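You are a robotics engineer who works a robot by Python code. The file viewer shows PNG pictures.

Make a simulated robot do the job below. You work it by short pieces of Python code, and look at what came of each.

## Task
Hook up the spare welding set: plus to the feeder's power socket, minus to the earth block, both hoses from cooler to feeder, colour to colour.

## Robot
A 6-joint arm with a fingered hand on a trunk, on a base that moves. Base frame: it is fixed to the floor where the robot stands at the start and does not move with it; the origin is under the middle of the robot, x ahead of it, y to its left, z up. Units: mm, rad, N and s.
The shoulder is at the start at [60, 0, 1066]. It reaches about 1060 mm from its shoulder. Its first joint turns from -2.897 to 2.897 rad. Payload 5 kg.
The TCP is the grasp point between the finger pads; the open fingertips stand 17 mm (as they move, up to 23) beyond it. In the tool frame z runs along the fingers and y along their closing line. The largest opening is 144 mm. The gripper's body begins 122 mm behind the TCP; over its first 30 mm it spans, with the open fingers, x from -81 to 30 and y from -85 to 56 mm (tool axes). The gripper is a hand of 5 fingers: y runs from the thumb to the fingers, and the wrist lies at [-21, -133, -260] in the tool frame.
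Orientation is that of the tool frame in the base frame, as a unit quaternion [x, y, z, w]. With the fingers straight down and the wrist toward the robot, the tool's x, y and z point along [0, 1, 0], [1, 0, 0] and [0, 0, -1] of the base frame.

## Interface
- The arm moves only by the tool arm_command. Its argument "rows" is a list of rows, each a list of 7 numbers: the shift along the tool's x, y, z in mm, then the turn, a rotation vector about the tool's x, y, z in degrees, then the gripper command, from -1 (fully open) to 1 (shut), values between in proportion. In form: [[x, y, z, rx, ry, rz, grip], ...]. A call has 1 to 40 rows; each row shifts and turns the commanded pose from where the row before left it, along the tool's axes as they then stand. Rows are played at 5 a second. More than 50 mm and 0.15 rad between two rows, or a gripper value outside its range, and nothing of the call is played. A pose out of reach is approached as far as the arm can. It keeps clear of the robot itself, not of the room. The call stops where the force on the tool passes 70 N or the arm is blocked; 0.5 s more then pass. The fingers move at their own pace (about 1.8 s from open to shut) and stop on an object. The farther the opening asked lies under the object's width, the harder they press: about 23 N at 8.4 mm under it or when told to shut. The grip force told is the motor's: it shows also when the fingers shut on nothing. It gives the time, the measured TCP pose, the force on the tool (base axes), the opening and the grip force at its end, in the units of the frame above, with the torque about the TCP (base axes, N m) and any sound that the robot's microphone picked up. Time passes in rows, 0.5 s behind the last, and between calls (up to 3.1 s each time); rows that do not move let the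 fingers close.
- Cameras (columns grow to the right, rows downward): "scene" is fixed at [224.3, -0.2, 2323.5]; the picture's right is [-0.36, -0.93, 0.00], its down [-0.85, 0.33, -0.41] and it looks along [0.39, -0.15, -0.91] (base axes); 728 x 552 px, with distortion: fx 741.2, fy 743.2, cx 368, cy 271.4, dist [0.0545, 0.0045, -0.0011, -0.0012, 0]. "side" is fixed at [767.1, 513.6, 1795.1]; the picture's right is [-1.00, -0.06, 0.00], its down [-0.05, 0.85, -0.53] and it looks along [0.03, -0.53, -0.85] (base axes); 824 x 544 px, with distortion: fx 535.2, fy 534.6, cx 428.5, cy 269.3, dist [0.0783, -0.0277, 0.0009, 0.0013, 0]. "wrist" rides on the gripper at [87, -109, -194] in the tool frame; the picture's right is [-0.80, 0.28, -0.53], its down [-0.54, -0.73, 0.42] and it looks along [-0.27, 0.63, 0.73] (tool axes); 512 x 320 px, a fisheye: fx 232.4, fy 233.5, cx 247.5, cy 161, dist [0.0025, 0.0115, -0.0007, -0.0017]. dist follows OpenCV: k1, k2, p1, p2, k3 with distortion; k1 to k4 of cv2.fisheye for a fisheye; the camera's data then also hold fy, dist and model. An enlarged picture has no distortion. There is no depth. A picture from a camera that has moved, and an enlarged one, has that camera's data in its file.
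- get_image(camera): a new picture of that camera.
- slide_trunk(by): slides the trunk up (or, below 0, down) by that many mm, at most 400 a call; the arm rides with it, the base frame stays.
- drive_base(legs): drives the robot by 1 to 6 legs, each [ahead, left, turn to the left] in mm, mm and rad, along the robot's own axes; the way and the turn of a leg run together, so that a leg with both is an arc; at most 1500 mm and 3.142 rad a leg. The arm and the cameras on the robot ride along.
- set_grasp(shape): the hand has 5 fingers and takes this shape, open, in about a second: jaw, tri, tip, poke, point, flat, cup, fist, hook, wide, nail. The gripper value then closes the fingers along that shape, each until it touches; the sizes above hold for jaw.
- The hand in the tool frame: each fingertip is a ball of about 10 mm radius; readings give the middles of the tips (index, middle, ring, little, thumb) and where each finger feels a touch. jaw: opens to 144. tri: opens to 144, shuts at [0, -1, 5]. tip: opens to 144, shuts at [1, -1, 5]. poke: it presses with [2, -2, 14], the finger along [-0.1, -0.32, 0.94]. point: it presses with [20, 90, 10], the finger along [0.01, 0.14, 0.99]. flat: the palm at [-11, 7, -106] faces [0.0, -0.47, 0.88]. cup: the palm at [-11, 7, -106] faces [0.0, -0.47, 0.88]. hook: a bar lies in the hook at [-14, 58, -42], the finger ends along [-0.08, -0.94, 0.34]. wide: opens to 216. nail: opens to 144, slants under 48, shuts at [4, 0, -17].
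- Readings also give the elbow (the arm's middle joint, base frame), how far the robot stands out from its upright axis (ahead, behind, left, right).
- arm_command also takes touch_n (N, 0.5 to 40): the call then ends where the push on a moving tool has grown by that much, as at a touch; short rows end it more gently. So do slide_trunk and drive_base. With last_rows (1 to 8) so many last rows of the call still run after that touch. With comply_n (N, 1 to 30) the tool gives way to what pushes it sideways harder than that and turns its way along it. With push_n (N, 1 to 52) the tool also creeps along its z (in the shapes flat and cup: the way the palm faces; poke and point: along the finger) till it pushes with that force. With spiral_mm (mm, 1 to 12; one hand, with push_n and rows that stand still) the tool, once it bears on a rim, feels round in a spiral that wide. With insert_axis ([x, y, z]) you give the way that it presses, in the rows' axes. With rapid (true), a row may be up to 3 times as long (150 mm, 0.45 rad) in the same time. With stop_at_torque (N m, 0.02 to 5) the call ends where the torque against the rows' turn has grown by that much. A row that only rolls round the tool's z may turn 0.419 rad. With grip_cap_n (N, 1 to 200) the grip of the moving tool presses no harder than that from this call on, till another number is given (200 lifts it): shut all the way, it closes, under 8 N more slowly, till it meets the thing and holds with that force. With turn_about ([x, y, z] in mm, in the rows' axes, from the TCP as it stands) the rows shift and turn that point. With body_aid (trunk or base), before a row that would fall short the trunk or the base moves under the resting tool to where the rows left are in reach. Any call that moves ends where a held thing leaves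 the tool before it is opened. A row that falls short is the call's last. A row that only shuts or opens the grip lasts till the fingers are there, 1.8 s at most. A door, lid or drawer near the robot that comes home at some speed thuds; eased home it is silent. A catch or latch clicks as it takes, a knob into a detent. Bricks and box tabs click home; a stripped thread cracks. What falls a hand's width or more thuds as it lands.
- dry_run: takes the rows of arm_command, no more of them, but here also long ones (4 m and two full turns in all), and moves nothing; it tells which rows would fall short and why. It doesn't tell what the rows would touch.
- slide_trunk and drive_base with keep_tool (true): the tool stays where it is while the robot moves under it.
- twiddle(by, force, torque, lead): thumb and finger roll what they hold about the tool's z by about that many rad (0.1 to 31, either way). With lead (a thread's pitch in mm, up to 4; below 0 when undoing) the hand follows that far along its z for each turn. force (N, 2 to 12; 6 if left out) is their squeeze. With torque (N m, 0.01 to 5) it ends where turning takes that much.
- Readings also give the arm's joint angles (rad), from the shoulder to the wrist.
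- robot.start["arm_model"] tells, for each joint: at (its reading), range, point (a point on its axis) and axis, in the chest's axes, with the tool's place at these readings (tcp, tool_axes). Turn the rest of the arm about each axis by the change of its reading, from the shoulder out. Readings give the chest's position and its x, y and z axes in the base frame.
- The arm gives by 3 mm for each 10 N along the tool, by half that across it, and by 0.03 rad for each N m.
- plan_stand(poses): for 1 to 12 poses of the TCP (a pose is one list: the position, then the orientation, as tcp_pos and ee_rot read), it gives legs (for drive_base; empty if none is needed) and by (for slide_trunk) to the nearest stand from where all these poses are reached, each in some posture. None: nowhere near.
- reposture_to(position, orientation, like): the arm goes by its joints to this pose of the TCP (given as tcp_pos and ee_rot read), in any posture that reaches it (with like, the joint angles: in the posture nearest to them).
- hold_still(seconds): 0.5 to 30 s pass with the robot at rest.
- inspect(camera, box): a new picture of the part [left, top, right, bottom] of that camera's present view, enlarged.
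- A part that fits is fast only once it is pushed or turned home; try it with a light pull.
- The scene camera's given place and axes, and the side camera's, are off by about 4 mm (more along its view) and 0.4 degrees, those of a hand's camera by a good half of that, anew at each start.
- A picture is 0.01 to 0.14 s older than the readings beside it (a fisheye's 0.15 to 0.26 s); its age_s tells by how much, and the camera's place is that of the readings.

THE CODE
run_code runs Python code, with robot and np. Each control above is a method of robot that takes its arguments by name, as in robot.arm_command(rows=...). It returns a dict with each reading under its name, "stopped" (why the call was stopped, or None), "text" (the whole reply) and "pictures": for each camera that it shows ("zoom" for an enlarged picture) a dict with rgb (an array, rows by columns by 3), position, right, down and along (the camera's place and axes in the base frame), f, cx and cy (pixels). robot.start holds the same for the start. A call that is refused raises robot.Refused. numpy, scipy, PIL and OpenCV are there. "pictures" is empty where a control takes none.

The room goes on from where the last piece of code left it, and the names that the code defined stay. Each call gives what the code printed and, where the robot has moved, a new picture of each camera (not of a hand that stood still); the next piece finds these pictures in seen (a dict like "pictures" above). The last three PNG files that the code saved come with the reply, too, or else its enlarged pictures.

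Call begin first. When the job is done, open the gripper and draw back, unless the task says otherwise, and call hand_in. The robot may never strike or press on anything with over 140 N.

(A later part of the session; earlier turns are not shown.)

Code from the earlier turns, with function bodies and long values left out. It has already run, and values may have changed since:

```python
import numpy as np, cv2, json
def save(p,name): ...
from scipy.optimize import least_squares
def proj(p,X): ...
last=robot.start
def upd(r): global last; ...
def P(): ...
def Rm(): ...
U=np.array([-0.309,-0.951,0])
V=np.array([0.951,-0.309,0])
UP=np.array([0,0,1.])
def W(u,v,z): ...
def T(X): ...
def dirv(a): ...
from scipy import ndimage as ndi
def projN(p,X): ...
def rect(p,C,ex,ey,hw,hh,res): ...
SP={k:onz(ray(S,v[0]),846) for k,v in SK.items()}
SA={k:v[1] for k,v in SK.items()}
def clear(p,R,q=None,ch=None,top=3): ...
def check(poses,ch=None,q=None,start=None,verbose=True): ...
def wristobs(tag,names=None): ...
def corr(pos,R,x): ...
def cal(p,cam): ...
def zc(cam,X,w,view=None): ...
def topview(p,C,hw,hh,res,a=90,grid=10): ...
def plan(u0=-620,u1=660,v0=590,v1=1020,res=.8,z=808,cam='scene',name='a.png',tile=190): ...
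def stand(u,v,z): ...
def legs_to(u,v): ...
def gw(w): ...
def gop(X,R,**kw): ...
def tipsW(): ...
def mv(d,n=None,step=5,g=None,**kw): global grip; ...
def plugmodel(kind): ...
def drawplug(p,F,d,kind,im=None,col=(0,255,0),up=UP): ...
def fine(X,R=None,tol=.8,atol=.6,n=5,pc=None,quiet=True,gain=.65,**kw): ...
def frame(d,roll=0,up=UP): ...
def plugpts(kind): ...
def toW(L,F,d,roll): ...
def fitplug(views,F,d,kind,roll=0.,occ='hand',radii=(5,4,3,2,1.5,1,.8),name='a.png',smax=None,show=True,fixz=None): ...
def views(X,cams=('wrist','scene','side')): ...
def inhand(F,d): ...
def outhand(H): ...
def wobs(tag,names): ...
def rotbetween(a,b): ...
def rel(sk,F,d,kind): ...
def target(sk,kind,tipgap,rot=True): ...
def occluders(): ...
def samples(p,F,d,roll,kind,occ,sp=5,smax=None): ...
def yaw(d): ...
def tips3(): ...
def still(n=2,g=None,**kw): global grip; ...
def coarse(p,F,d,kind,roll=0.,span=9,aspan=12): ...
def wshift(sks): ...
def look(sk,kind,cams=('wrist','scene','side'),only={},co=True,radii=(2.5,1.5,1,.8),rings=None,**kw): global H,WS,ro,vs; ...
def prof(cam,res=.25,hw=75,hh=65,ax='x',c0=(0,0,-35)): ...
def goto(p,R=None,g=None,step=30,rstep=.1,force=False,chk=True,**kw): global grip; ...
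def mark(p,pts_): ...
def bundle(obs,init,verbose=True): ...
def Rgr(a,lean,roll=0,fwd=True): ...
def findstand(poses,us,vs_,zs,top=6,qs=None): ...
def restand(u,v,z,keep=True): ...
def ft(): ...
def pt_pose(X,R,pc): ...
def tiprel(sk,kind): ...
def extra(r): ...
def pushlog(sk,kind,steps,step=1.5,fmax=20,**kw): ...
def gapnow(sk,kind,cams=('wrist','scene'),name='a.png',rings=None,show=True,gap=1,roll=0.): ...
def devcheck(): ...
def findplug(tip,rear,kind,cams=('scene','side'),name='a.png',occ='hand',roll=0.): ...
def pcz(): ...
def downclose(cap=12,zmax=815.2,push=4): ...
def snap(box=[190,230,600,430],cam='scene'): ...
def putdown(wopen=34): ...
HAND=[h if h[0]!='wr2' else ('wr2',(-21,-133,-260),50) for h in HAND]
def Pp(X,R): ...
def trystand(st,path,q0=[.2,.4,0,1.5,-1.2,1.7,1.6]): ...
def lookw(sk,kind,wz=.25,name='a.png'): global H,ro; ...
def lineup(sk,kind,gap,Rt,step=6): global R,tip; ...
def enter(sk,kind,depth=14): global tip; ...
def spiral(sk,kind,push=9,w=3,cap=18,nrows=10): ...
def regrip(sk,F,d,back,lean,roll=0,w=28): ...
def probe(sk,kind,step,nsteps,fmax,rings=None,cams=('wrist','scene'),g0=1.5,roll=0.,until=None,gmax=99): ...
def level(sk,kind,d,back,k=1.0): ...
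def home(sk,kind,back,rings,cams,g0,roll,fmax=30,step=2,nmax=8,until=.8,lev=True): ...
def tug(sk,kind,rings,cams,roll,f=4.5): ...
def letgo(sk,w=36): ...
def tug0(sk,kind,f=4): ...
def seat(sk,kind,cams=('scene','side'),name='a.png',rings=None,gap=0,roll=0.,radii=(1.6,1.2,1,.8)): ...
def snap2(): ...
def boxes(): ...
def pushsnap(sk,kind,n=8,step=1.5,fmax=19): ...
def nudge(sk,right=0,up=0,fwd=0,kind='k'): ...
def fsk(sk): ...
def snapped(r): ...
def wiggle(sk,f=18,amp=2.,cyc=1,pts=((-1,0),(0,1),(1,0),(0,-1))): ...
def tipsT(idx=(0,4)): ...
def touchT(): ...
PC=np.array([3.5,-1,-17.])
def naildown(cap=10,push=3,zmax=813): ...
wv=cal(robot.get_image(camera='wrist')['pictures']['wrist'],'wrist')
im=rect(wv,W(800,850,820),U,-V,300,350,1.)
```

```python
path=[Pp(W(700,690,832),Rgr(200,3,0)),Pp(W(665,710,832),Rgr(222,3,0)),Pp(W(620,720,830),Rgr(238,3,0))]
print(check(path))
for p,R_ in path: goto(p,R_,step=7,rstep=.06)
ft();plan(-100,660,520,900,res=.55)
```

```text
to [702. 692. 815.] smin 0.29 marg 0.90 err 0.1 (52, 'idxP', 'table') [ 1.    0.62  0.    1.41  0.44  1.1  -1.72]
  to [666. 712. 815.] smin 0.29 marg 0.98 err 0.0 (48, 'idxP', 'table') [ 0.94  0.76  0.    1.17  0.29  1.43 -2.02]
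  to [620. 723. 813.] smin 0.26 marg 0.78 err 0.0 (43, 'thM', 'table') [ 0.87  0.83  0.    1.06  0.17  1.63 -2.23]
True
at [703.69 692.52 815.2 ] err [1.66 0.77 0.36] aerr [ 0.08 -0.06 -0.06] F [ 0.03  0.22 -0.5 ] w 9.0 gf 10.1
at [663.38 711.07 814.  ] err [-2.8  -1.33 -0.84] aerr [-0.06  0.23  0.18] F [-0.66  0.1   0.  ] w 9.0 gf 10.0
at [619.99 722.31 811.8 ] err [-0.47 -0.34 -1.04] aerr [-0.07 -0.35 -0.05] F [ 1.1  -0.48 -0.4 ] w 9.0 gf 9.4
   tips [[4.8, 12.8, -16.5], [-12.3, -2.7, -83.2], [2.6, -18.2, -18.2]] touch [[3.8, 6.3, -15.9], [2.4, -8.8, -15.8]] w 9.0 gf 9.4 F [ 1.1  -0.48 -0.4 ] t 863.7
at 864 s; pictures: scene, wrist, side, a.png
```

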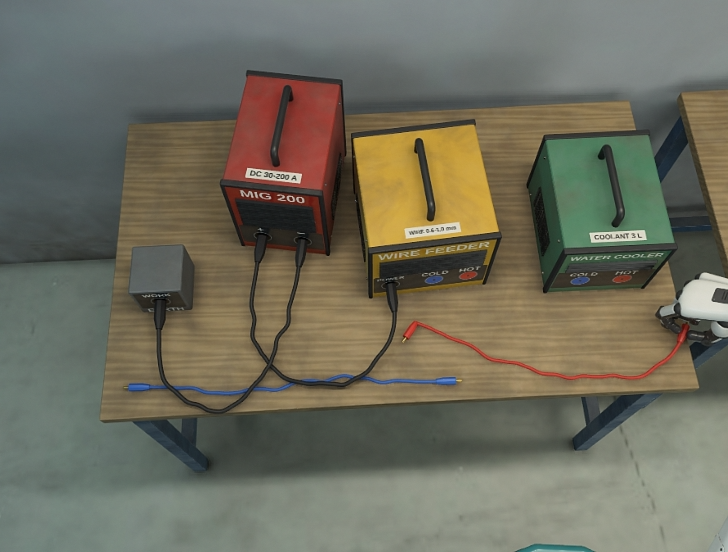

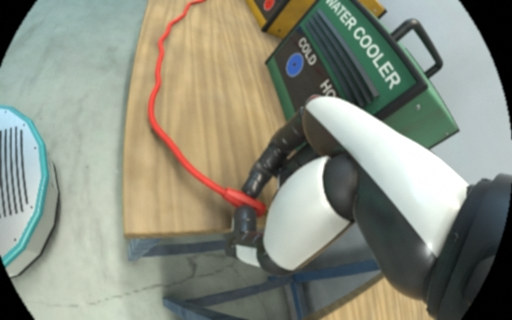

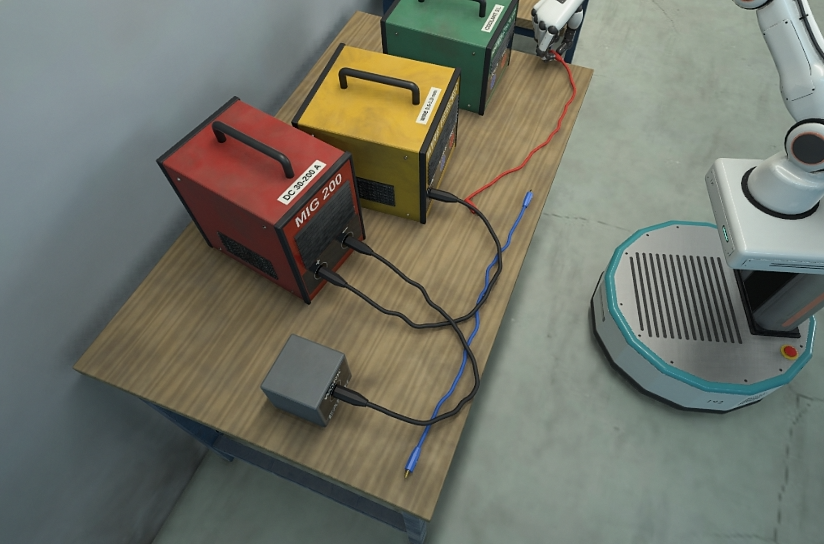

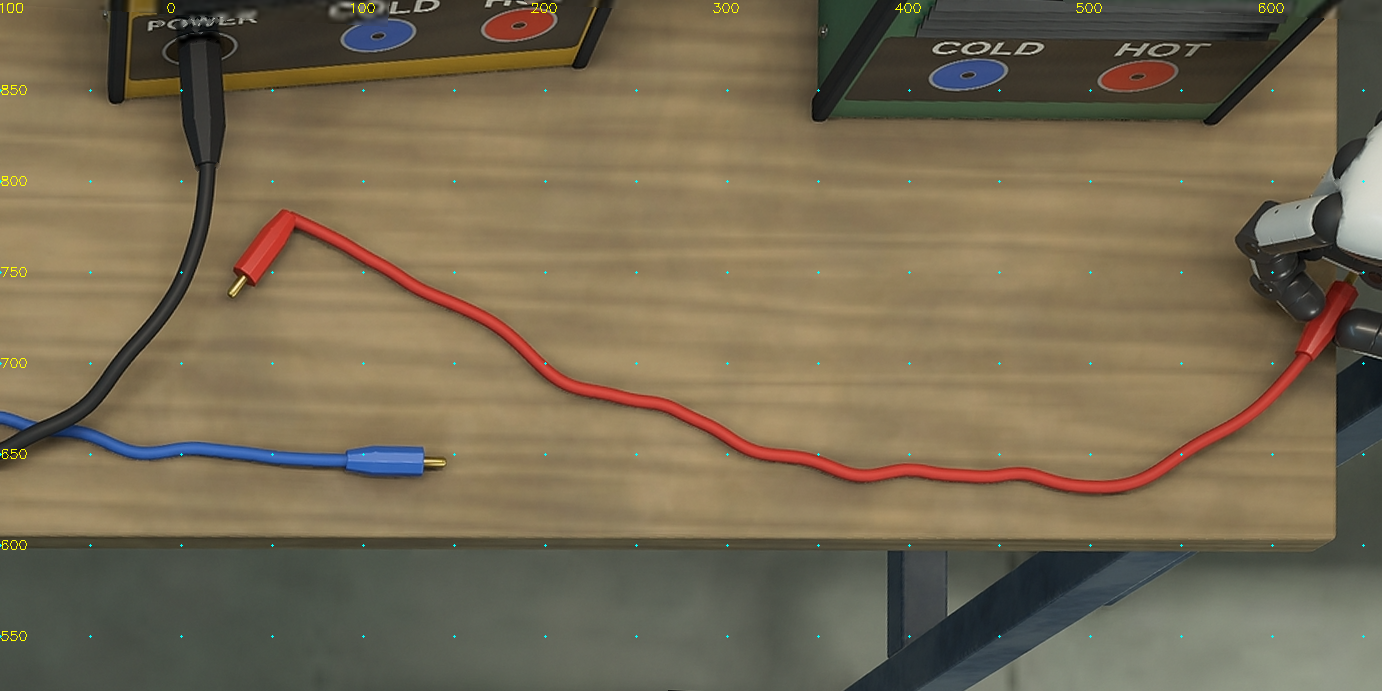

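```python
gop(W(588,688,824),Rgr(226,3,0),step=6,rstep=.05)
ims=putdown(30);print(touchT())
save(np.hstack([cv2.resize(i,(500,500)) for i in ims]),'a.png')
```

```text
at [589.15 692.32 807.3 ] err [0.13 1.83 0.46] aerr [ 0.29 -0.    0.24] F [-0.03 -0.22 -0.2 ] w 9.0 gf 10.5
at [590.7  691.77 794.  ] F [ 0.63 -0.    0.7 ] w 9.1 gf 9.6 stop None
   tips [[4.8, 12.8, -16.5], [-12.3, -2.7, -83.2], [2.6, -18.2, -18.2]] touch [[3.7, 5.3, -15.9], [2.3, -8.7, -17.5]] w 9.1 gf 9.6 F [ 0.63 -0.    0.7 ] t 867.6
   tips [[4.0, 23.3, -17.5], [-12.2, -5.8, -72.2], [2.4, -21.9, -19.1]] touch [[8.2, 16.8, -6.4]] w 28.5 gf 0.0 F [ 0.79 -0.16  1.2 ] t 871.5
[(0, array([572.4, 697.9, 799.5]), [8.2, 16.8, -6.4])]
at 872 s; pictures: scene, wrist, side, a.png
```

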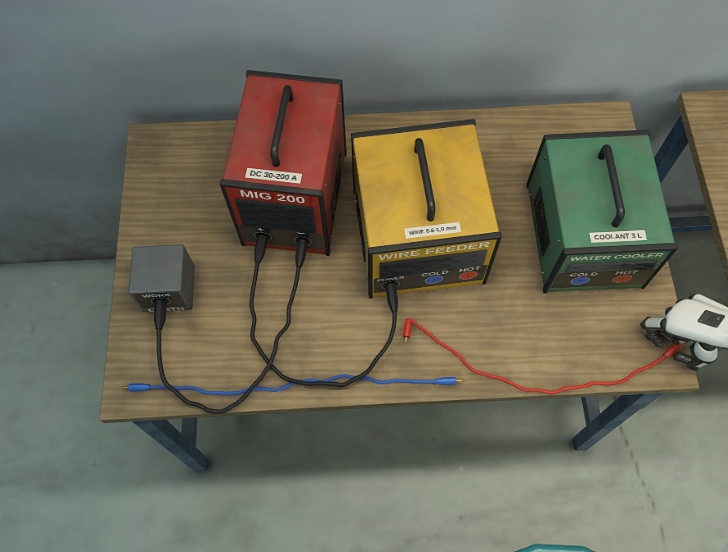

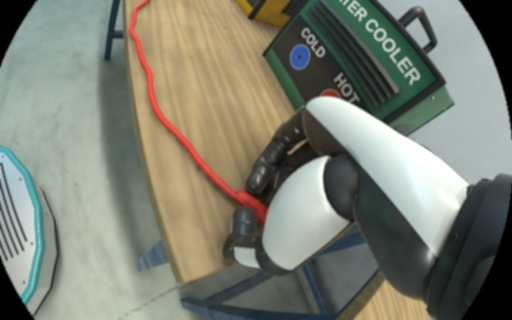

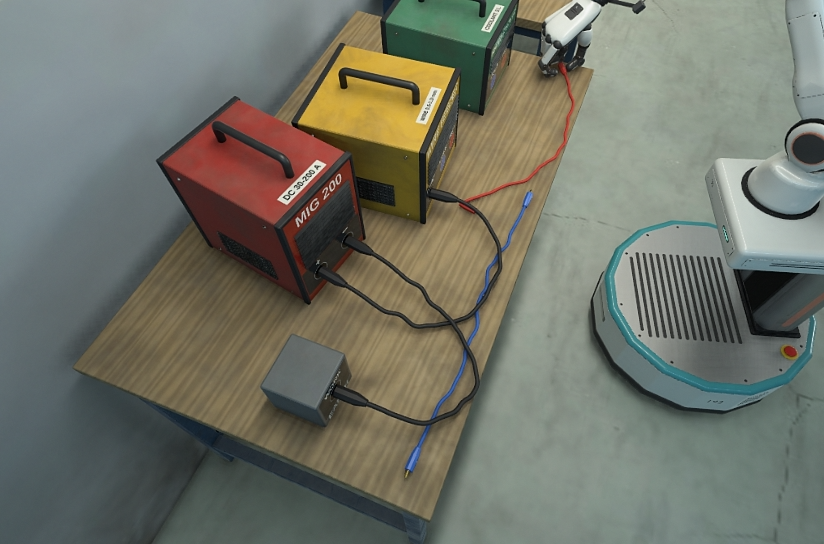

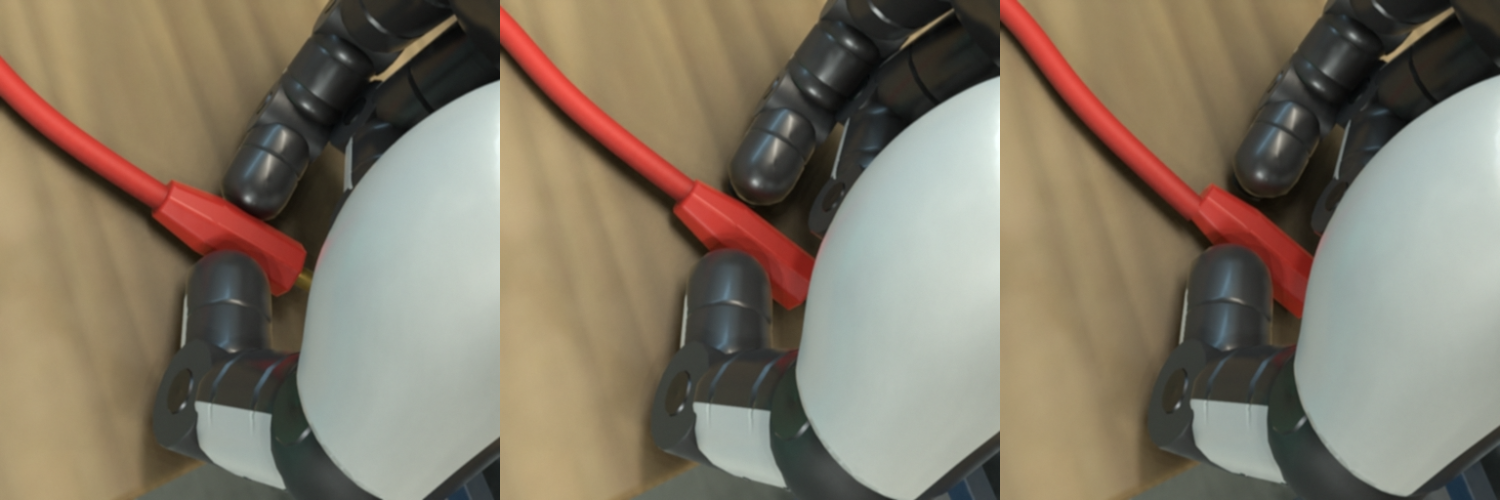

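```python
mv(UP*1.5,step=1)
ims=[]
still(3,gw(42));ims.append(zc('wrist',P()+Rm()@PC,130)['rgb'])
mv(-Rm()[:,1]*6,step=1.5);ims.append(zc('wrist',P()+Rm()@PC,130)['rgb'])
print(touchT())
save(np.hstack([cv2.resize(i,(500,500)) for i in ims]),'a.png')
```

```text
at [589.84 691.8  795.3 ] F [ 0.06 -0.82  1.6 ] w 30.2 gf 0.1 stop None
at [594.56 687.97 794.9 ] F [ 0.76 -0.39 -0.6 ] w 41.7 gf 0.2 stop None
[]
at 875 s; pictures: scene, wrist, side, a.png
```

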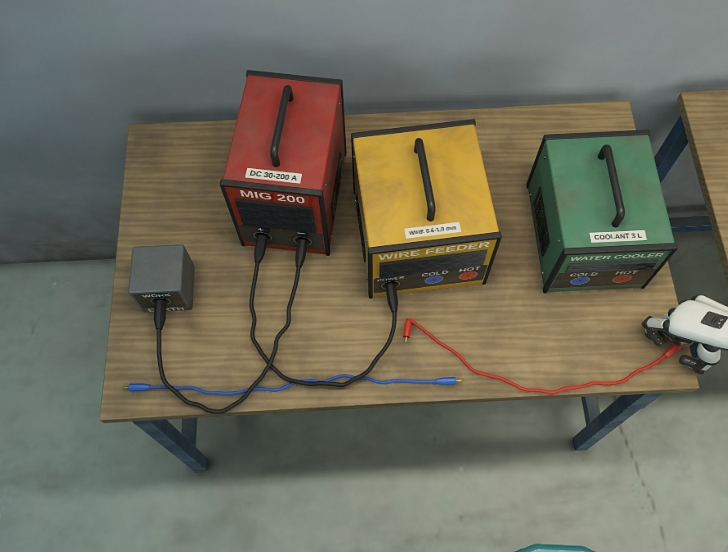

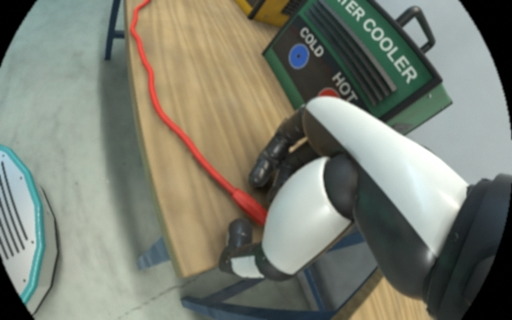

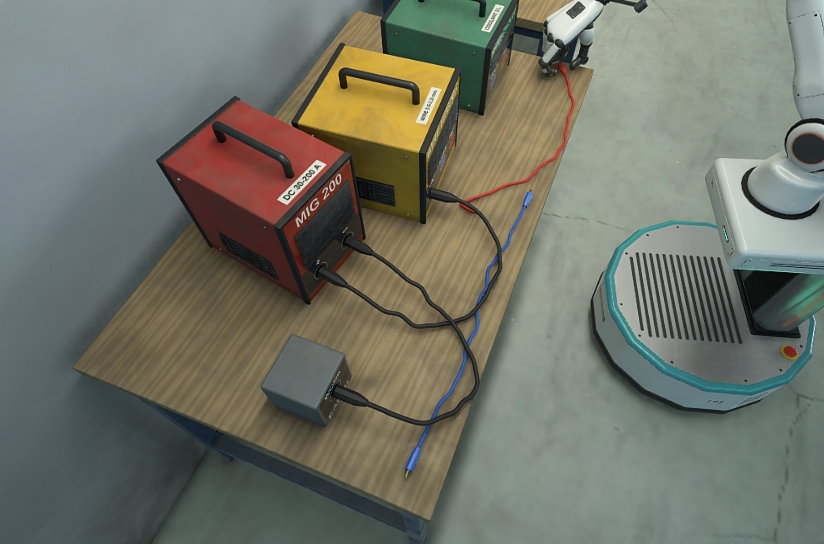

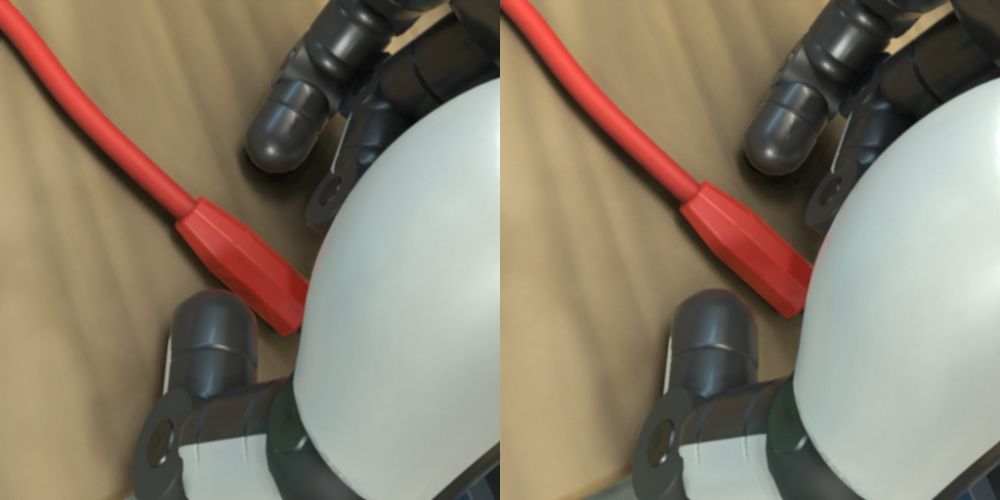

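```python
mv(UP*35,step=7);mv(UP*110-V*30,step=20)
plan(-50,660,560,900,res=.45)
```

```text
at [594.81 687.53 830.1 ] F [-0.25 -0.19  0.2 ] w 41.5 gf 0.0 stop None
at [594.27 658.76 939.7 ] F [ 0.   0.  -0.7] w 41.5 gf 0.0 stop None
at 878 s; pictures: scene, wrist, side, a.png
```

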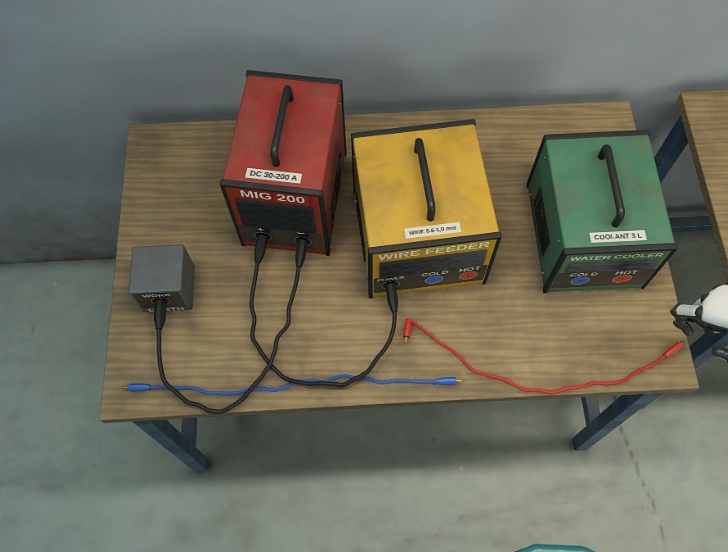

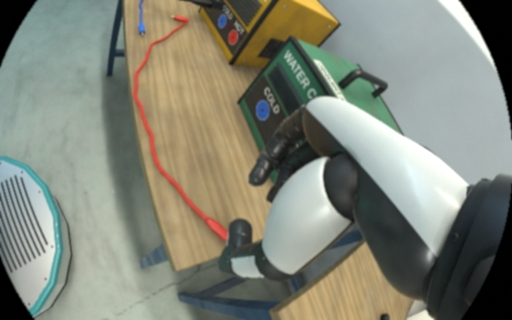

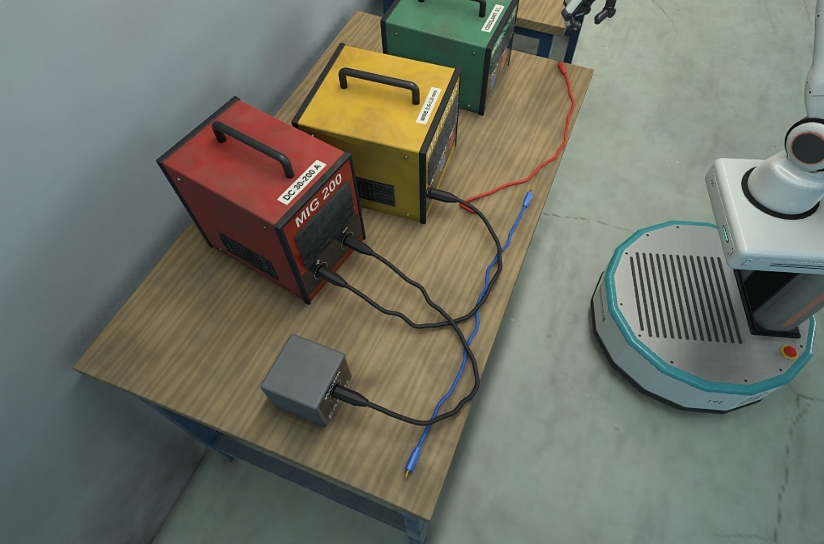

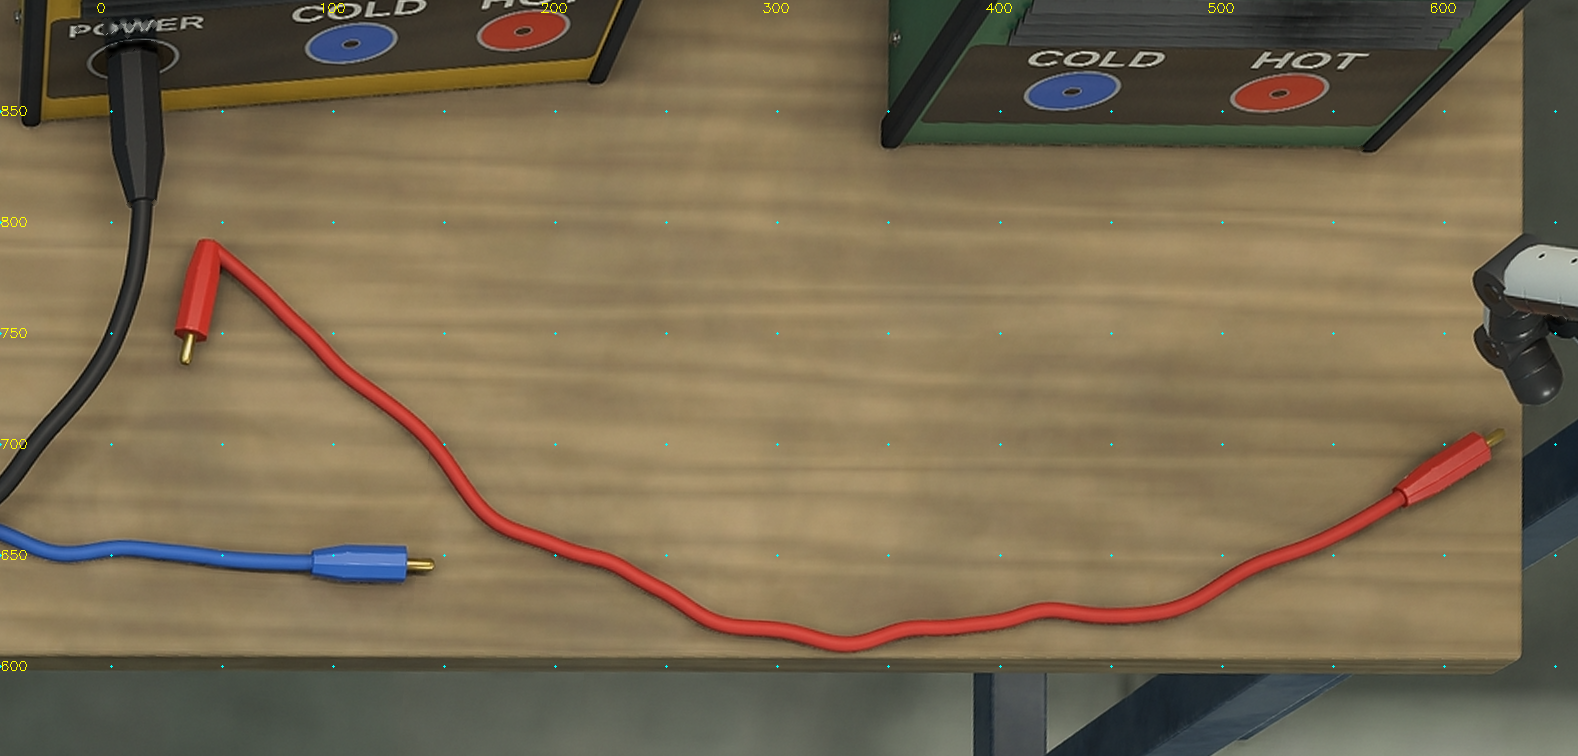

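```python
_fitplug0=fitplug
def chroma(rgb,sig=1.2):
    x=ndi.gaussian_filter(rgb.astype(np.float32),(sig,sig,0));s=x.sum(2,keepdims=True)+90
    return np.concatenate([(x[...,0:1]-x[...,1:2])/s*16,(x[...,2:3]-x[...,1:2])/s*16,np.sqrt(s/3)*.25],2)
def fitplug(views,F,d,kind,roll=0.,occ='hand',radii=(5,4,3,2,1.5,1,.8),name='a.png',smax=None,show=True,fixz=None,extra_res=None):
    if kind=='k' and extra_res is None: return _fitplug0(views,F,d,kind,roll=roll,occ=occ,radii=radii,name=name,smax=smax,show=show,fixz=fixz)
    occ=occluders() if occ=='hand' else occ;F=np.array(F,float);d=np.array(d,float)
    ims=[(ndi.gaussian_filter(np.sqrt(p['rgb'].astype(np.float32)),(1.2,1.2,0)),chroma(p['rgb'])) for p in views]
    F0,d0=F.copy(),d.copy()
    for rad in radii:
        data=[]
        for p,(im,ic) in zip(views,ims):
            mmpx=np.linalg.norm(F-p['position'])/p['f'];o=samples(p,F,d,roll,kind,occ,sp=1.0/mmpx,smax=smax)
            if len(o)==0: continue
            uv=projN(p,toW(o[:,:3],F,d,roll));ts=np.arange(-rad/mmpx,rad/mmpx+.01,.5);q=uv[:,None]+ts[None,:,None]*o[:,None,3:5]
            pr=[np.stack([ndi.map_coordinates(I[...,c_],[q[...,1],q[...,0]],order=1,mode='nearest') for c_ in range(3)],-1) for I in (im,ic)]
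            pr=np.where((o[:,0]>.3)[:,None,None],pr[0],pr[1])
            g=np.linalg.norm(np.gradient(pr,axis=1),axis=2)/mmpx;k=(g*np.exp(-.7*(ts*mmpx/rad)**2)).argmax(1);gm=g[np.arange(len(k)),k]
            data.append((p,o,uv+ts[k][:,None]*o[:,3:5],mmpx,o[:,5]*np.clip(gm/1.0,0,1)*np.where(o[:,0]>.3,.6,1)))
        e1,e2=frame(d)
        def unpack(x): dd=d+e1*x[3]*.03+e2*x[4]*.03;return F+x[:3],dd/np.linalg.norm(dd),roll+x[5]*.1
        def f(x):
            FF,dd,ro=unpack(x);r=[((projN(p,toW(o[:,:3],FF,dd,ro))-q)*o[:,3:5]).sum(1)*mm*w for p,o,q,mm,w in data]
            ex=[] if fixz is None else list(np.repeat([(FF[2]-fixz)*.15,dd[2]*4],40))
            if extra_res is not None: ex=ex+list(extra_res(FF,dd))
            return np.r_[np.concatenate(r),(FF-F0)*.05,(dd-d0)*2,x[5]*.2,ex]
        s=least_squares(f,np.zeros(6),loss='cauchy',f_scale=max(.2,rad/5));F,d,roll=unpack(s.x)
    nn=sum(len(x[1]) for x in data);good=float(np.mean(np.abs(s.fun[:nn])<.4))
    if show:
        outs=[]
        for p in views:
            mmpx=np.linalg.norm(F-p['position'])/p['f'];o=samples(p,F,d,roll,kind,occ,sp=1.2/mmpx,smax=smax)
            c_=proj(p,F-d*12);h=40/mmpx;M=np.array([[256/h,0,256-256/h*c_[0]],[0,256/h,256-256/h*c_[1]]]);im=cv2.warpAffine(p['rgb'],M,(512,512),flags=cv2.INTER_CUBIC)
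            if len(o):
                for q in projN(p,toW(o[:,:3],F,d,roll)):
                    q=M@np.r_[q,1];cv2.circle(im,(int(round(q[0])),int(round(q[1]))),1,(0,255,0),-1)
            outs.append(im)
        save(np.hstack(outs),name)
    td=T(d);print('fit F',T(F),'yaw %.1f pitch %.1f roll %.1f good %.2f'%(np.degrees(np.arctan2(td[1],td[0])),np.degrees(np.arcsin(td[2])),np.degrees(roll),good))
    return F,d,roll
def findh(tip,rear,cams=('scene','side'),name='a.png'):
    a=W(*tip,807.5);b=W(*rear,807.5);d=(a-b)/np.linalg.norm(a-b);F=(a+b)/2+d*(27.5-12)
    vs=[zc(c_,F-d*15,{'wrist':110,'scene':120,'side':135}[c_]) for c_ in cams]
    return fitplug(vs,F,d,'h',radii=(3,2,1.5,1,.8),name=name,fixz=807.6)
F,d,ro=findh((627,705),(581,676))
HAND=[h for h in HAND if h[0] not in('idxP',)]+[('idxP',(10,62,-52),13),('idxD',(6,38,-26),11),('thI',(3,-42,-28),12)]
sk='chot';a=SA[sk];n_=dirv(a)
poses=[Pp(F-d*19+UP*50,Rgr(yaw(d),25,0)),Pp(F-d*19+UP*3,Rgr(yaw(d),25,0)),Pp(W(540,740,850),Rgr(60,25,0)),Pp(SP[sk]-n_*60,Rgr(a,25,0)),Pp(SP[sk]-n_*19,Rgr(a,25,0))]
for p,R_ in poses: print(clear(p,R_))
res=findstand(poses,[100,200,300,400],[60,140,220],[950,1020],qs=[.2,.4,0,1.5,-1.2,1.7,1.6])
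```

```text
fit F [615.9  698.75 807.11] yaw 32.1 pitch -0.0 roll -1.5 good 0.99
[(52, 'cam', 'coolg'), (55, 'cam', 'cool'), (55, 'thI', 'table')]
[(8, 'thI', 'table'), (22, 'cam', 'coolg'), (27, 'cam', 'cool')]
[(41, 'cam', 'coolg'), (44, 'cam', 'cool'), (48, 'thI', 'table')]
[(51, 'idxD', 'cool'), (51, 'idxP', 'coolg'), (58, 'thI', 'table')]
[(10, 'idxD', 'cool'), (10, 'idxP', 'coolg'), (58, 'thI', 'table')]
(0.31, 0.31, 0.62, 400, 60, 950, (155, 'fore', 'feedg'))
(0.29, 0.32, 0.49, 400, 140, 950, (155, 'fore', 'feedg'))
(0.29, 0.3, 0.49, 400, 60, 1020, (155, 'fore', 'feedg'))
(0.28, 0.28, 0.7, 300, 60, 950, (155, 'fore', 'feedg'))
(0.27, 0.27, 0.56, 300, 140, 950, (155, 'fore', 'feedg'))
(0.25, 0.25, 0.82, 200, 60, 950, (155, 'fore', 'feedg'))
at 878 s; pictures: a.png
```

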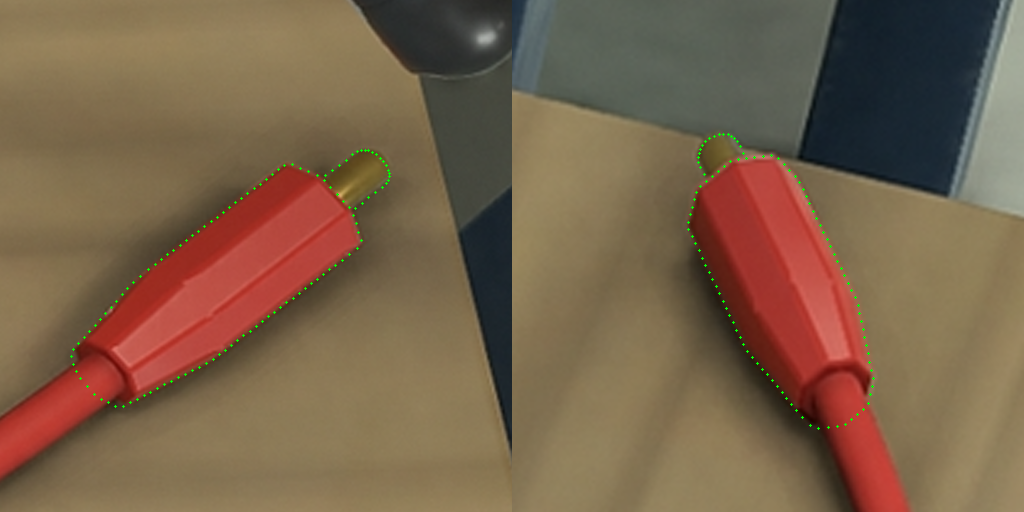

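```python
path=[Pp(W(570,650,980),Rgr(180,0,0)),Pp(W(570,650,980),Rgr(135,5,0)),Pp(W(570,650,980),Rgr(90,15,0)),Pp(W(590,660,930),Rgr(50,25,0))]
Rp=Rgr(yaw(d),27,-1.5);Xp=F-d*20
path.append(Pp(Xp+UP*45,Rp))
print(check(path))
for p,R_ in path: goto(p,R_,step=30,rstep=.12,g=gw(30))
fine(Xp+UP*22,Rp,n=3);upd(robot.hold_still(seconds=.5))
v=zc('wrist',F-d*15,100)
F2,d2,ro2=fitplug([v],F,d,'h',roll=ro,radii=(3,2,1.5,1,.8),fixz=807.5)
print(T(F2-F),tipsT(),T(F2-d2*20))
```

```text
to [573. 651. 963.] smin 0.31 marg 0.47 err 0.1 (101, 'rinP', 'coolg') [ 0.77  0.07  0.    1.79  0.2   0.85 -0.93]
  to [572. 649. 963.] smin 0.26 marg 0.40 err 0.1 (105, 'idxP', 'coolg') [ 0.59  0.    0.    1.88 -0.57  0.79  0.54]
  to [571. 651. 963.] smin 0.30 marg 0.40 err 0.1 (138, 'idxP', 'coolg') [ 0.42  0.08  0.    1.82 -1.07  1.22  1.52]
  to [593. 662. 913.] smin 0.35 marg 0.53 err 0.1 (128, 'thI', 'table') [ 0.35  0.36  0.    1.64 -1.26  1.63  2.14]
  to [603. 690. 835.] smin 0.30 marg 0.66 err 0.0 (49, 'idxD', 'table') [ 0.36  0.65  0.    1.4  -1.24  1.78  2.34]
True
at [574.19 650.66 962.8 ] err [ 0.76 -0.27 -0.2 ] aerr [-0.16 -0.03  0.02] F [-0.63  0.32 -0.8 ] w 29.8 gf 0.2
at [569.6  648.95 963.4 ] err [-2.46 -0.26  0.64] aerr [-0.15  0.16 -0.14] F [ 0.6   0.09 -0.5 ] w 29.8 gf 0.0
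at [571.96 652.03 962.3 ] err [ 1.03  1.09 -0.37] aerr [ 0.25 -0.04  0.12] F [ 0.76  0.56 -0.5 ] w 29.8 gf 0.1
at [594.83 661.88 914.2 ] err [ 1.56 -0.47  1.09] aerr [-0.19 -0.18 -0.12] F [-0.25 -0.19  0.1 ] w 29.8 gf 0.0
at [603.08 690.22 833.6 ] err [-0.07  0.13 -1.76] aerr [ 0.13 -0.06 -0.2 ] F [-0.39 -0.76  0.2 ] w 29.8 gf 0.0
fine: err [-0.22  0.1  -0.25] aerr [0.21 0.24 0.02] F [ 1.01 -0.51 -0.2 ] n 2
fit F [616.36 698.67 807.5 ] yaw 33.0 pitch 0.0 roll -11.2 good 0.97
[ 0.46 -0.08  0.39] [array([612.9, 665.2, 826.6]), array([584.2, 708.3, 830. ])] [599.58 687.78 807.5 ]
at 890 s; pictures: scene, wrist, side, a.png
```

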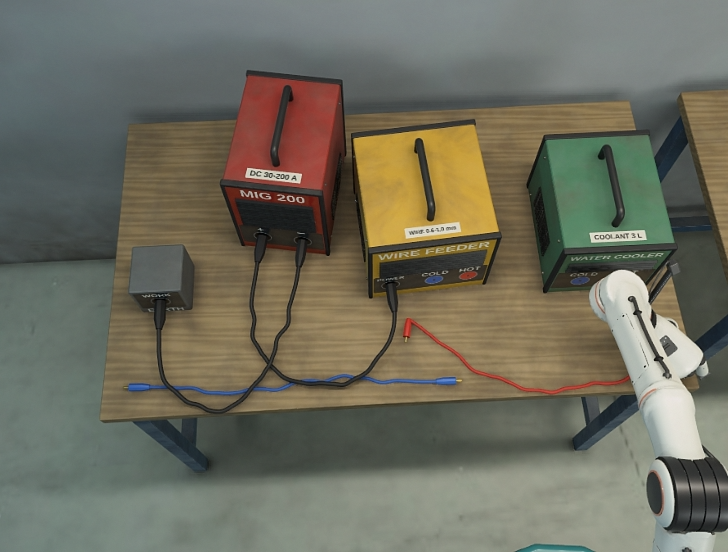

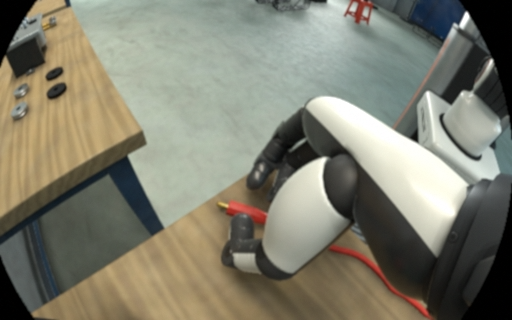

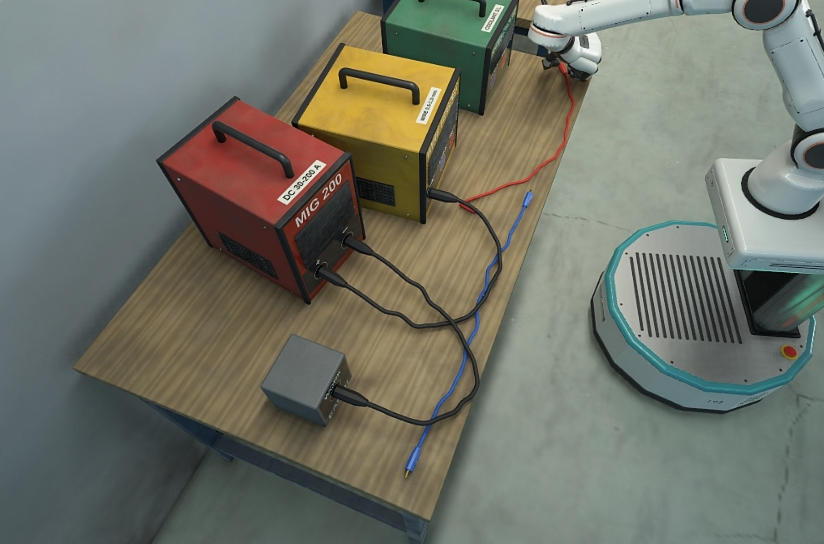

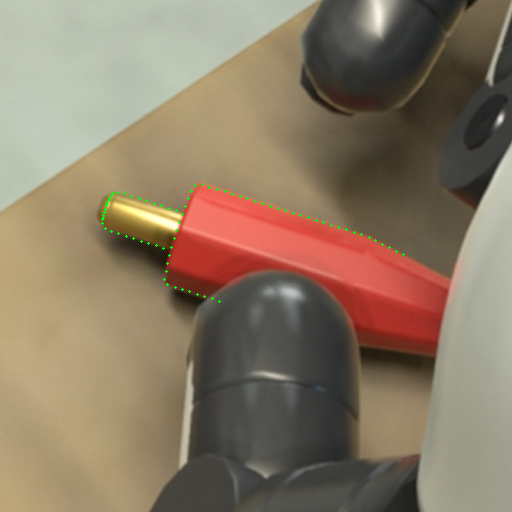

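```python
Rp=Rgr(yaw(d),27,0.5);fine(Xp+UP*18,Rp,n=2)
if naildown(cap=12):
    i1=zc('wrist',P()+Rm()@PC,90)['rgb'];H=inhand(F,d);print(H)
    mv(UP*15,step=3);ft()
    save(np.hstack([i1,zc('wrist',P()+Rm()@PC,90)['rgb'],cv2.resize(zc('side',P()+Rm()@PC,100)['rgb'],(512,512))]),'a.png')
```

```text
fine: err [-1.27  0.69  0.11] aerr [-0.08 -0.1  -0.05] F [-0.19  0.25  1.2 ] n 1
at [604.16 690.78 793.9 ] F [ 0.34 -1.05  1.1 ] w 29.8 gf 0.0 stop stopped in row 10: the force on the tool changed by as much as was asked; the commanded pose now lies on the row's line, as far along as the tool got
[array([613.1, 667. , 809.4]), array([584.9, 711.2, 811.1])] [(4, array([584.1, 710.2, 798.4]), [-3.9, -27.1, -7.2])]
pinch z 812.7 [array([613.4, 668.3, 811.5]), array([585.7, 710.9, 813.1])]
[array([608.8, 678.5, 810.3]), array([590.7, 703.2, 811.9])] [(0, array([604.2, 684.1, 810. ]), [4.2, 4.8, -16.4]), (4, array([592.5, 698.7, 806.6]), [0.8, -13.8, -14.5])] None w 10.6 gf 6.3
(array([18.63, -1.4 , -5.89]), array([ 0.89, -0.  ,  0.46]))
at [605.62 691.46 808.3 ] F [-0.66  0.73 -0.2 ] w 8.9 gf 4.9 stop None
   tips [[4.8, 13.3, -15.6], [-11.6, -4.6, -81.6], [4.4, -19.1, -18.1]] touch [[4.7, 5.4, -15.0], [2.4, -9.5, -15.0]] w 8.9 gf 4.9 F [-0.66  0.73 -0.2 ] t 897.5
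at 897 s; pictures: scene, wrist, side, a.png
```

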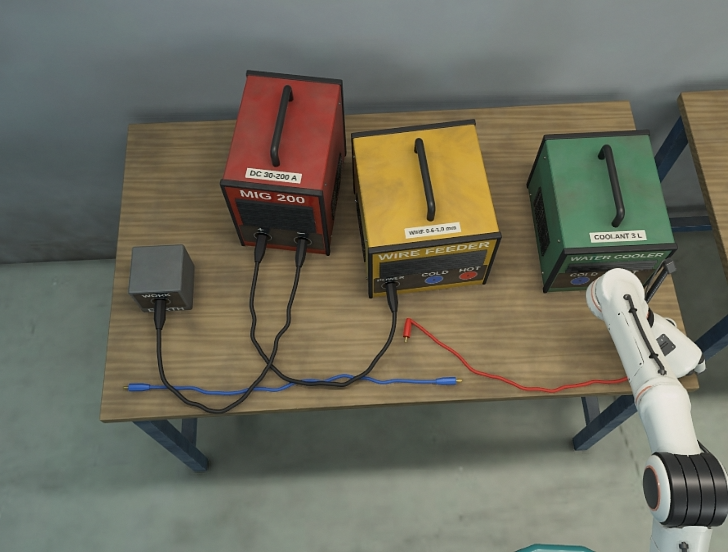

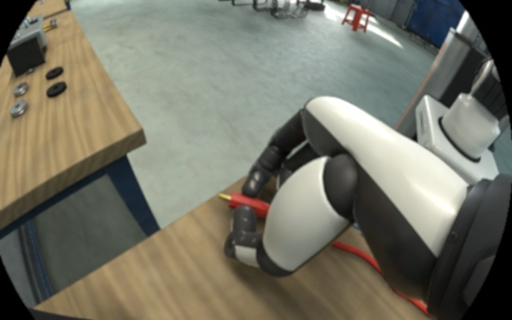

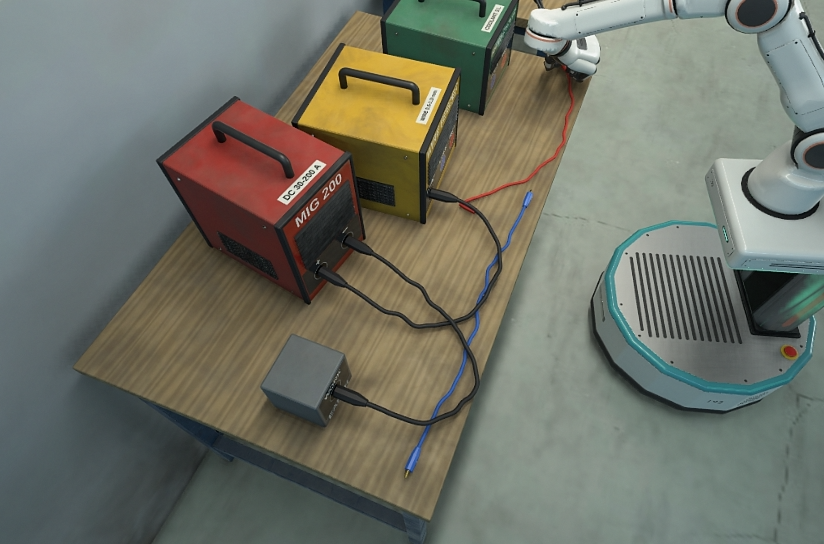

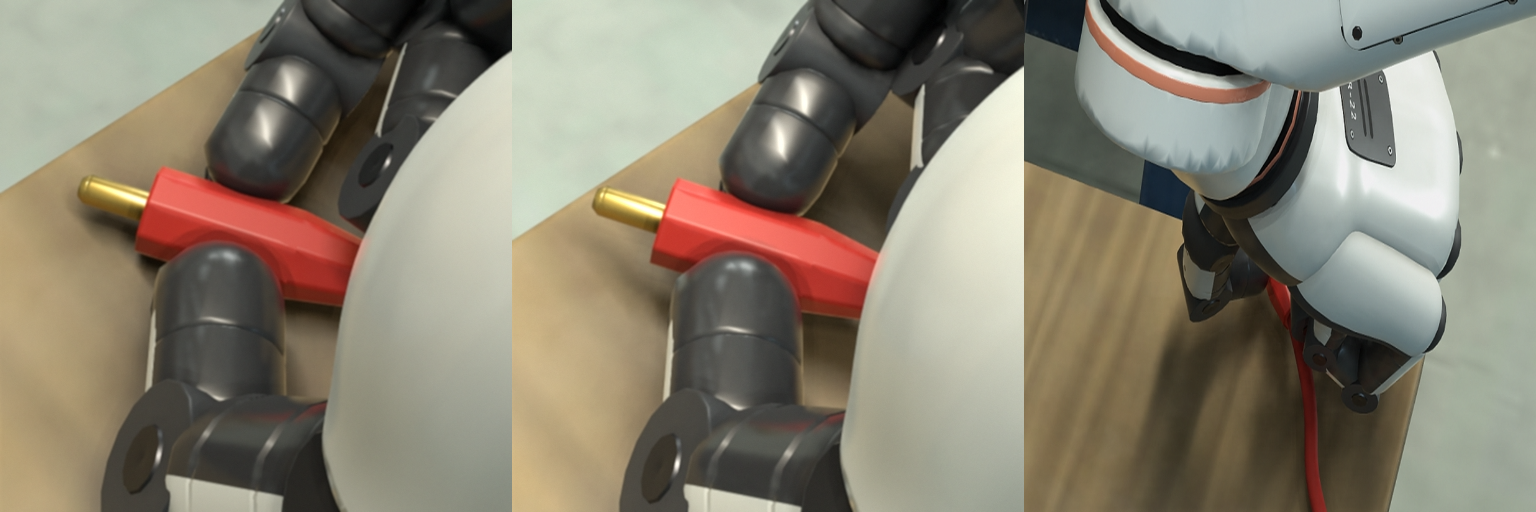

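```python
def inh_res(FF,dd):
    "soft rule: the axis passes the middle between the two tips in y, and stays near the pinch"
    f_,d_=inhand(FF,dd);t=np.array(last['fingertips'],float);m=(t[0]+t[4])/2;s=(m-f_)@d_;c=f_+d_*s-m
    return np.repeat([(c[1]-.8)*.06,np.hypot(c[0],c[2])*.0,(d_[1])*2.],30)
def wfit(name='a.png',co=False,res=inh_res,radii=(2,1.5,1,.8)):
    global H,ro
    upd(robot.hold_still(seconds=.5));F,d=outhand(H);v=zc('wrist',F,100)
    if co: F,d=coarse(v,F,d,'h',ro,span=4,aspan=6)
    F,d,ro=fitplug([v],F,d,'h',roll=ro,radii=radii,extra_res=res,name=name);H=inhand(F,d)
    t=np.array(last['fingertips'],float);m=(t[0]+t[4])/2;s=(m-H[0])@H[1]
    print('  H',H[0],'yaw/pitch in hand',np.degrees(np.arcsin(H[1][1:])),'pinch back %.1f'%-s,'axis off pinch',H[0]+H[1]*s-m,'gf',last['grip_force'])
    return F,d
ro=0.
wfit(name='a.png');upd(robot.hold_still(seconds=3));wfit(name='b.png');ft()
```

```text
fit F [614.95 700.58 821.22] yaw 33.9 pitch 1.8 roll -8.4 good 0.91
  H [17.33 -2.66 -5.9 ] yaw/pitch in hand [-1.76 25.28] pinch back 16.2 axis off pinch [-1.89  0.73  4.04] gf 5.4
fit F [614.89 700.49 821.05] yaw 33.9 pitch 1.5 roll -8.9 good 0.92
  H [17.21 -2.62 -5.89] yaw/pitch in hand [-1.79 25.49] pinch back 16.1 axis off pinch [-1.9   0.78  4.04] gf 5.1
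   tips [[4.8, 13.3, -15.6], [-11.6, -4.6, -81.6], [4.4, -19.1, -18.1]] touch [[4.6, 5.1, -14.6], [3.3, -10.2, -14.7]] w 8.9 gf 5.1 F [-0.79  0.16  0.3 ] t 901.5
at 902 s; pictures: scene, wrist, side, a.png, b.png
```

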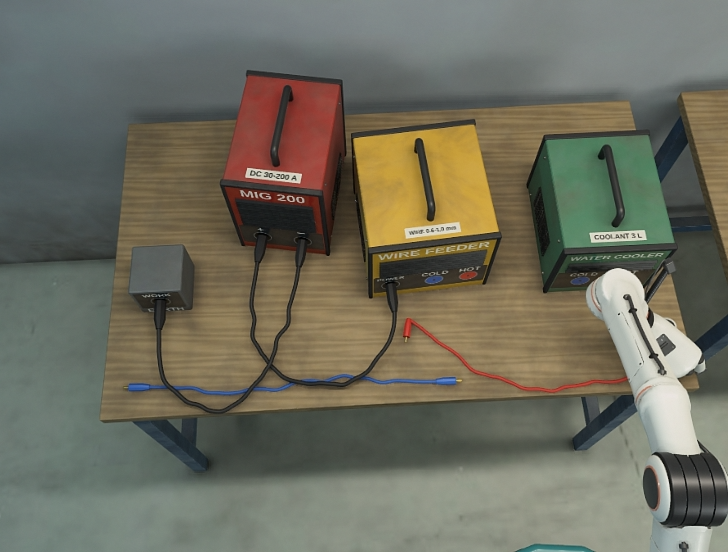

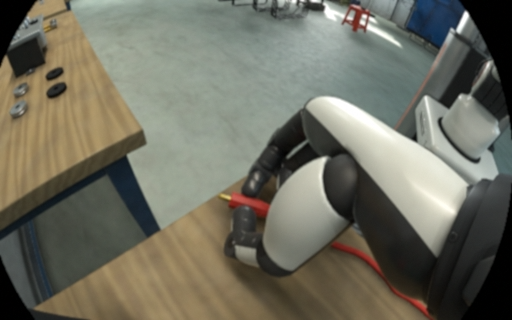

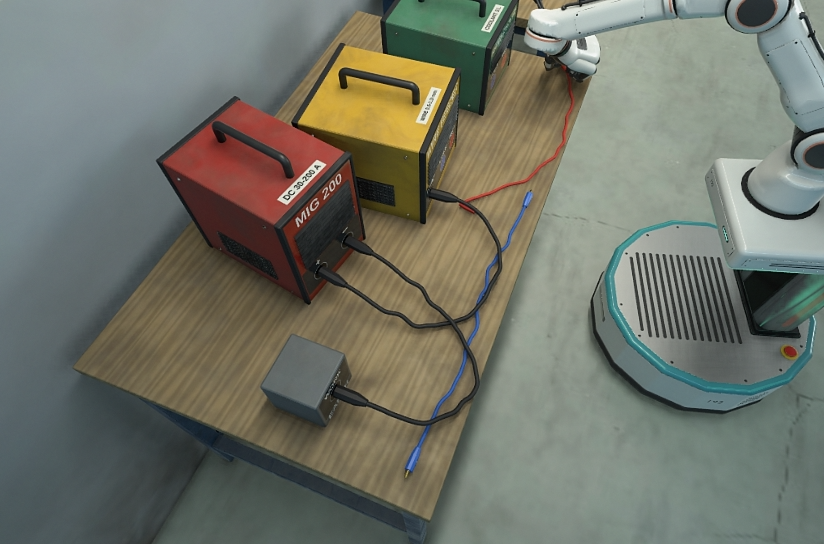

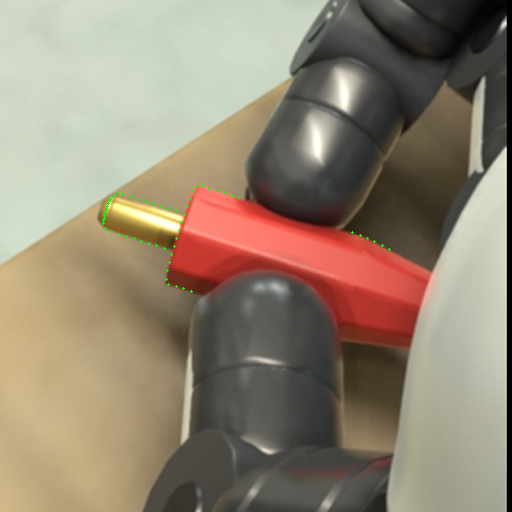

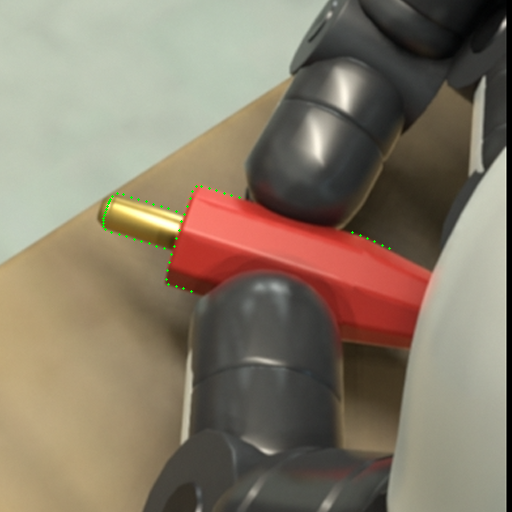

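```python
path=[Pp(W(585,705,832),Rgr(52,26,0)),Pp(W(550,735,840),Rgr(72,26,0)),Pp(SP[sk]-n_*62-UP*8,Rgr(a,26,0))]
print(check(path))
for p,R_ in path: goto(p,R_,step=7,rstep=.05);ft()
wfit(co=True);tiprel(sk,'h')
save(np.hstack([cv2.resize(zc(c_,P()+Rm()@H[0],120)['rgb'],(640,480)) for c_ in ('scene','side')]),'b.png')
```

```text
to [588. 708. 815.] smin 0.33 marg 0.66 err 0.0 (26, 'thI', 'table') [ 0.34  0.56  0.    1.59 -1.25  1.46  2.32]
  to [552. 739. 823.] smin 0.35 marg 0.71 err 0.0 (34, 'thI', 'table') [ 0.31  0.47  0.    1.71 -1.26  1.18  2.26]
  to [506. 778. 835.] smin 0.31 marg 0.80 err 0.0 (44, 'thI', 'table') [ 0.28  0.44  0.    1.73 -1.24  0.96  2.14]
True
at [587.46 706.59 816.4 ] err [-0.91 -1.1   1.21] aerr [-0.41  0.13  0.05] F [ 0.92 -0.23 -0.7 ] w 9.0 gf 5.6
   tips [[4.8, 13.3, -15.6], [-11.6, -4.6, -81.6], [4.0, -18.3, -17.6]] touch [[5.3, 5.0, -15.0], [2.8, -10.8, -14.4]] w 9.0 gf 5.6 F [ 0.92 -0.23 -0.7 ] t 903.2
at [552.22 738.67 823.9 ] err [ 0.   -0.03  0.71] aerr [-0.11 -0.11  0.21] F [0.04 0.85 0.9 ] w 5.1 gf 4.9
   tips [[4.9, 12.4, -15.1], [-11.6, -4.6, -81.6], [3.2, -17.1, -18.2]] touch [[3.0, 4.0, -9.0], [1.4, -9.1, -8.2]] w 5.1 gf 4.9 F [0.04 0.85 0.9 ] t 905.2
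at [505.83 779.53 834.8 ] err [ 0.07  1.19 -0.4 ] aerr [ 0.06 -0.28 -0.24] F [-0.23 -0.6   0.  ] w 5.0 gf 5.7
   tips [[4.9, 12.4, -15.1], [-11.6, -4.6, -81.6], [3.2, -17.1, -18.2]] touch [[3.2, 5.0, -9.0], [-0.3, -9.1, -7.4]] w 5.0 gf 5.7 F [-0.23 -0.6   0.  ] t 907.5
fit F [505.2  792.91 848.22] yaw 87.7 pitch 7.1 roll -14.1 good 0.97
  H [18.04 -0.79 -6.01] yaw/pitch in hand [ 1.57 18.98] pinch back 16.7 axis off pinch [-1.82  1.1   5.2 ] gf 5.1
  tip right 0.7 up -10.3 ahead -31.2 | face right 0.3 up -11.8 ahead -43.1 | dir right 1.8 up 7.1 deg
at 908 s; pictures: scene, wrist, side, a.png, b.png
```

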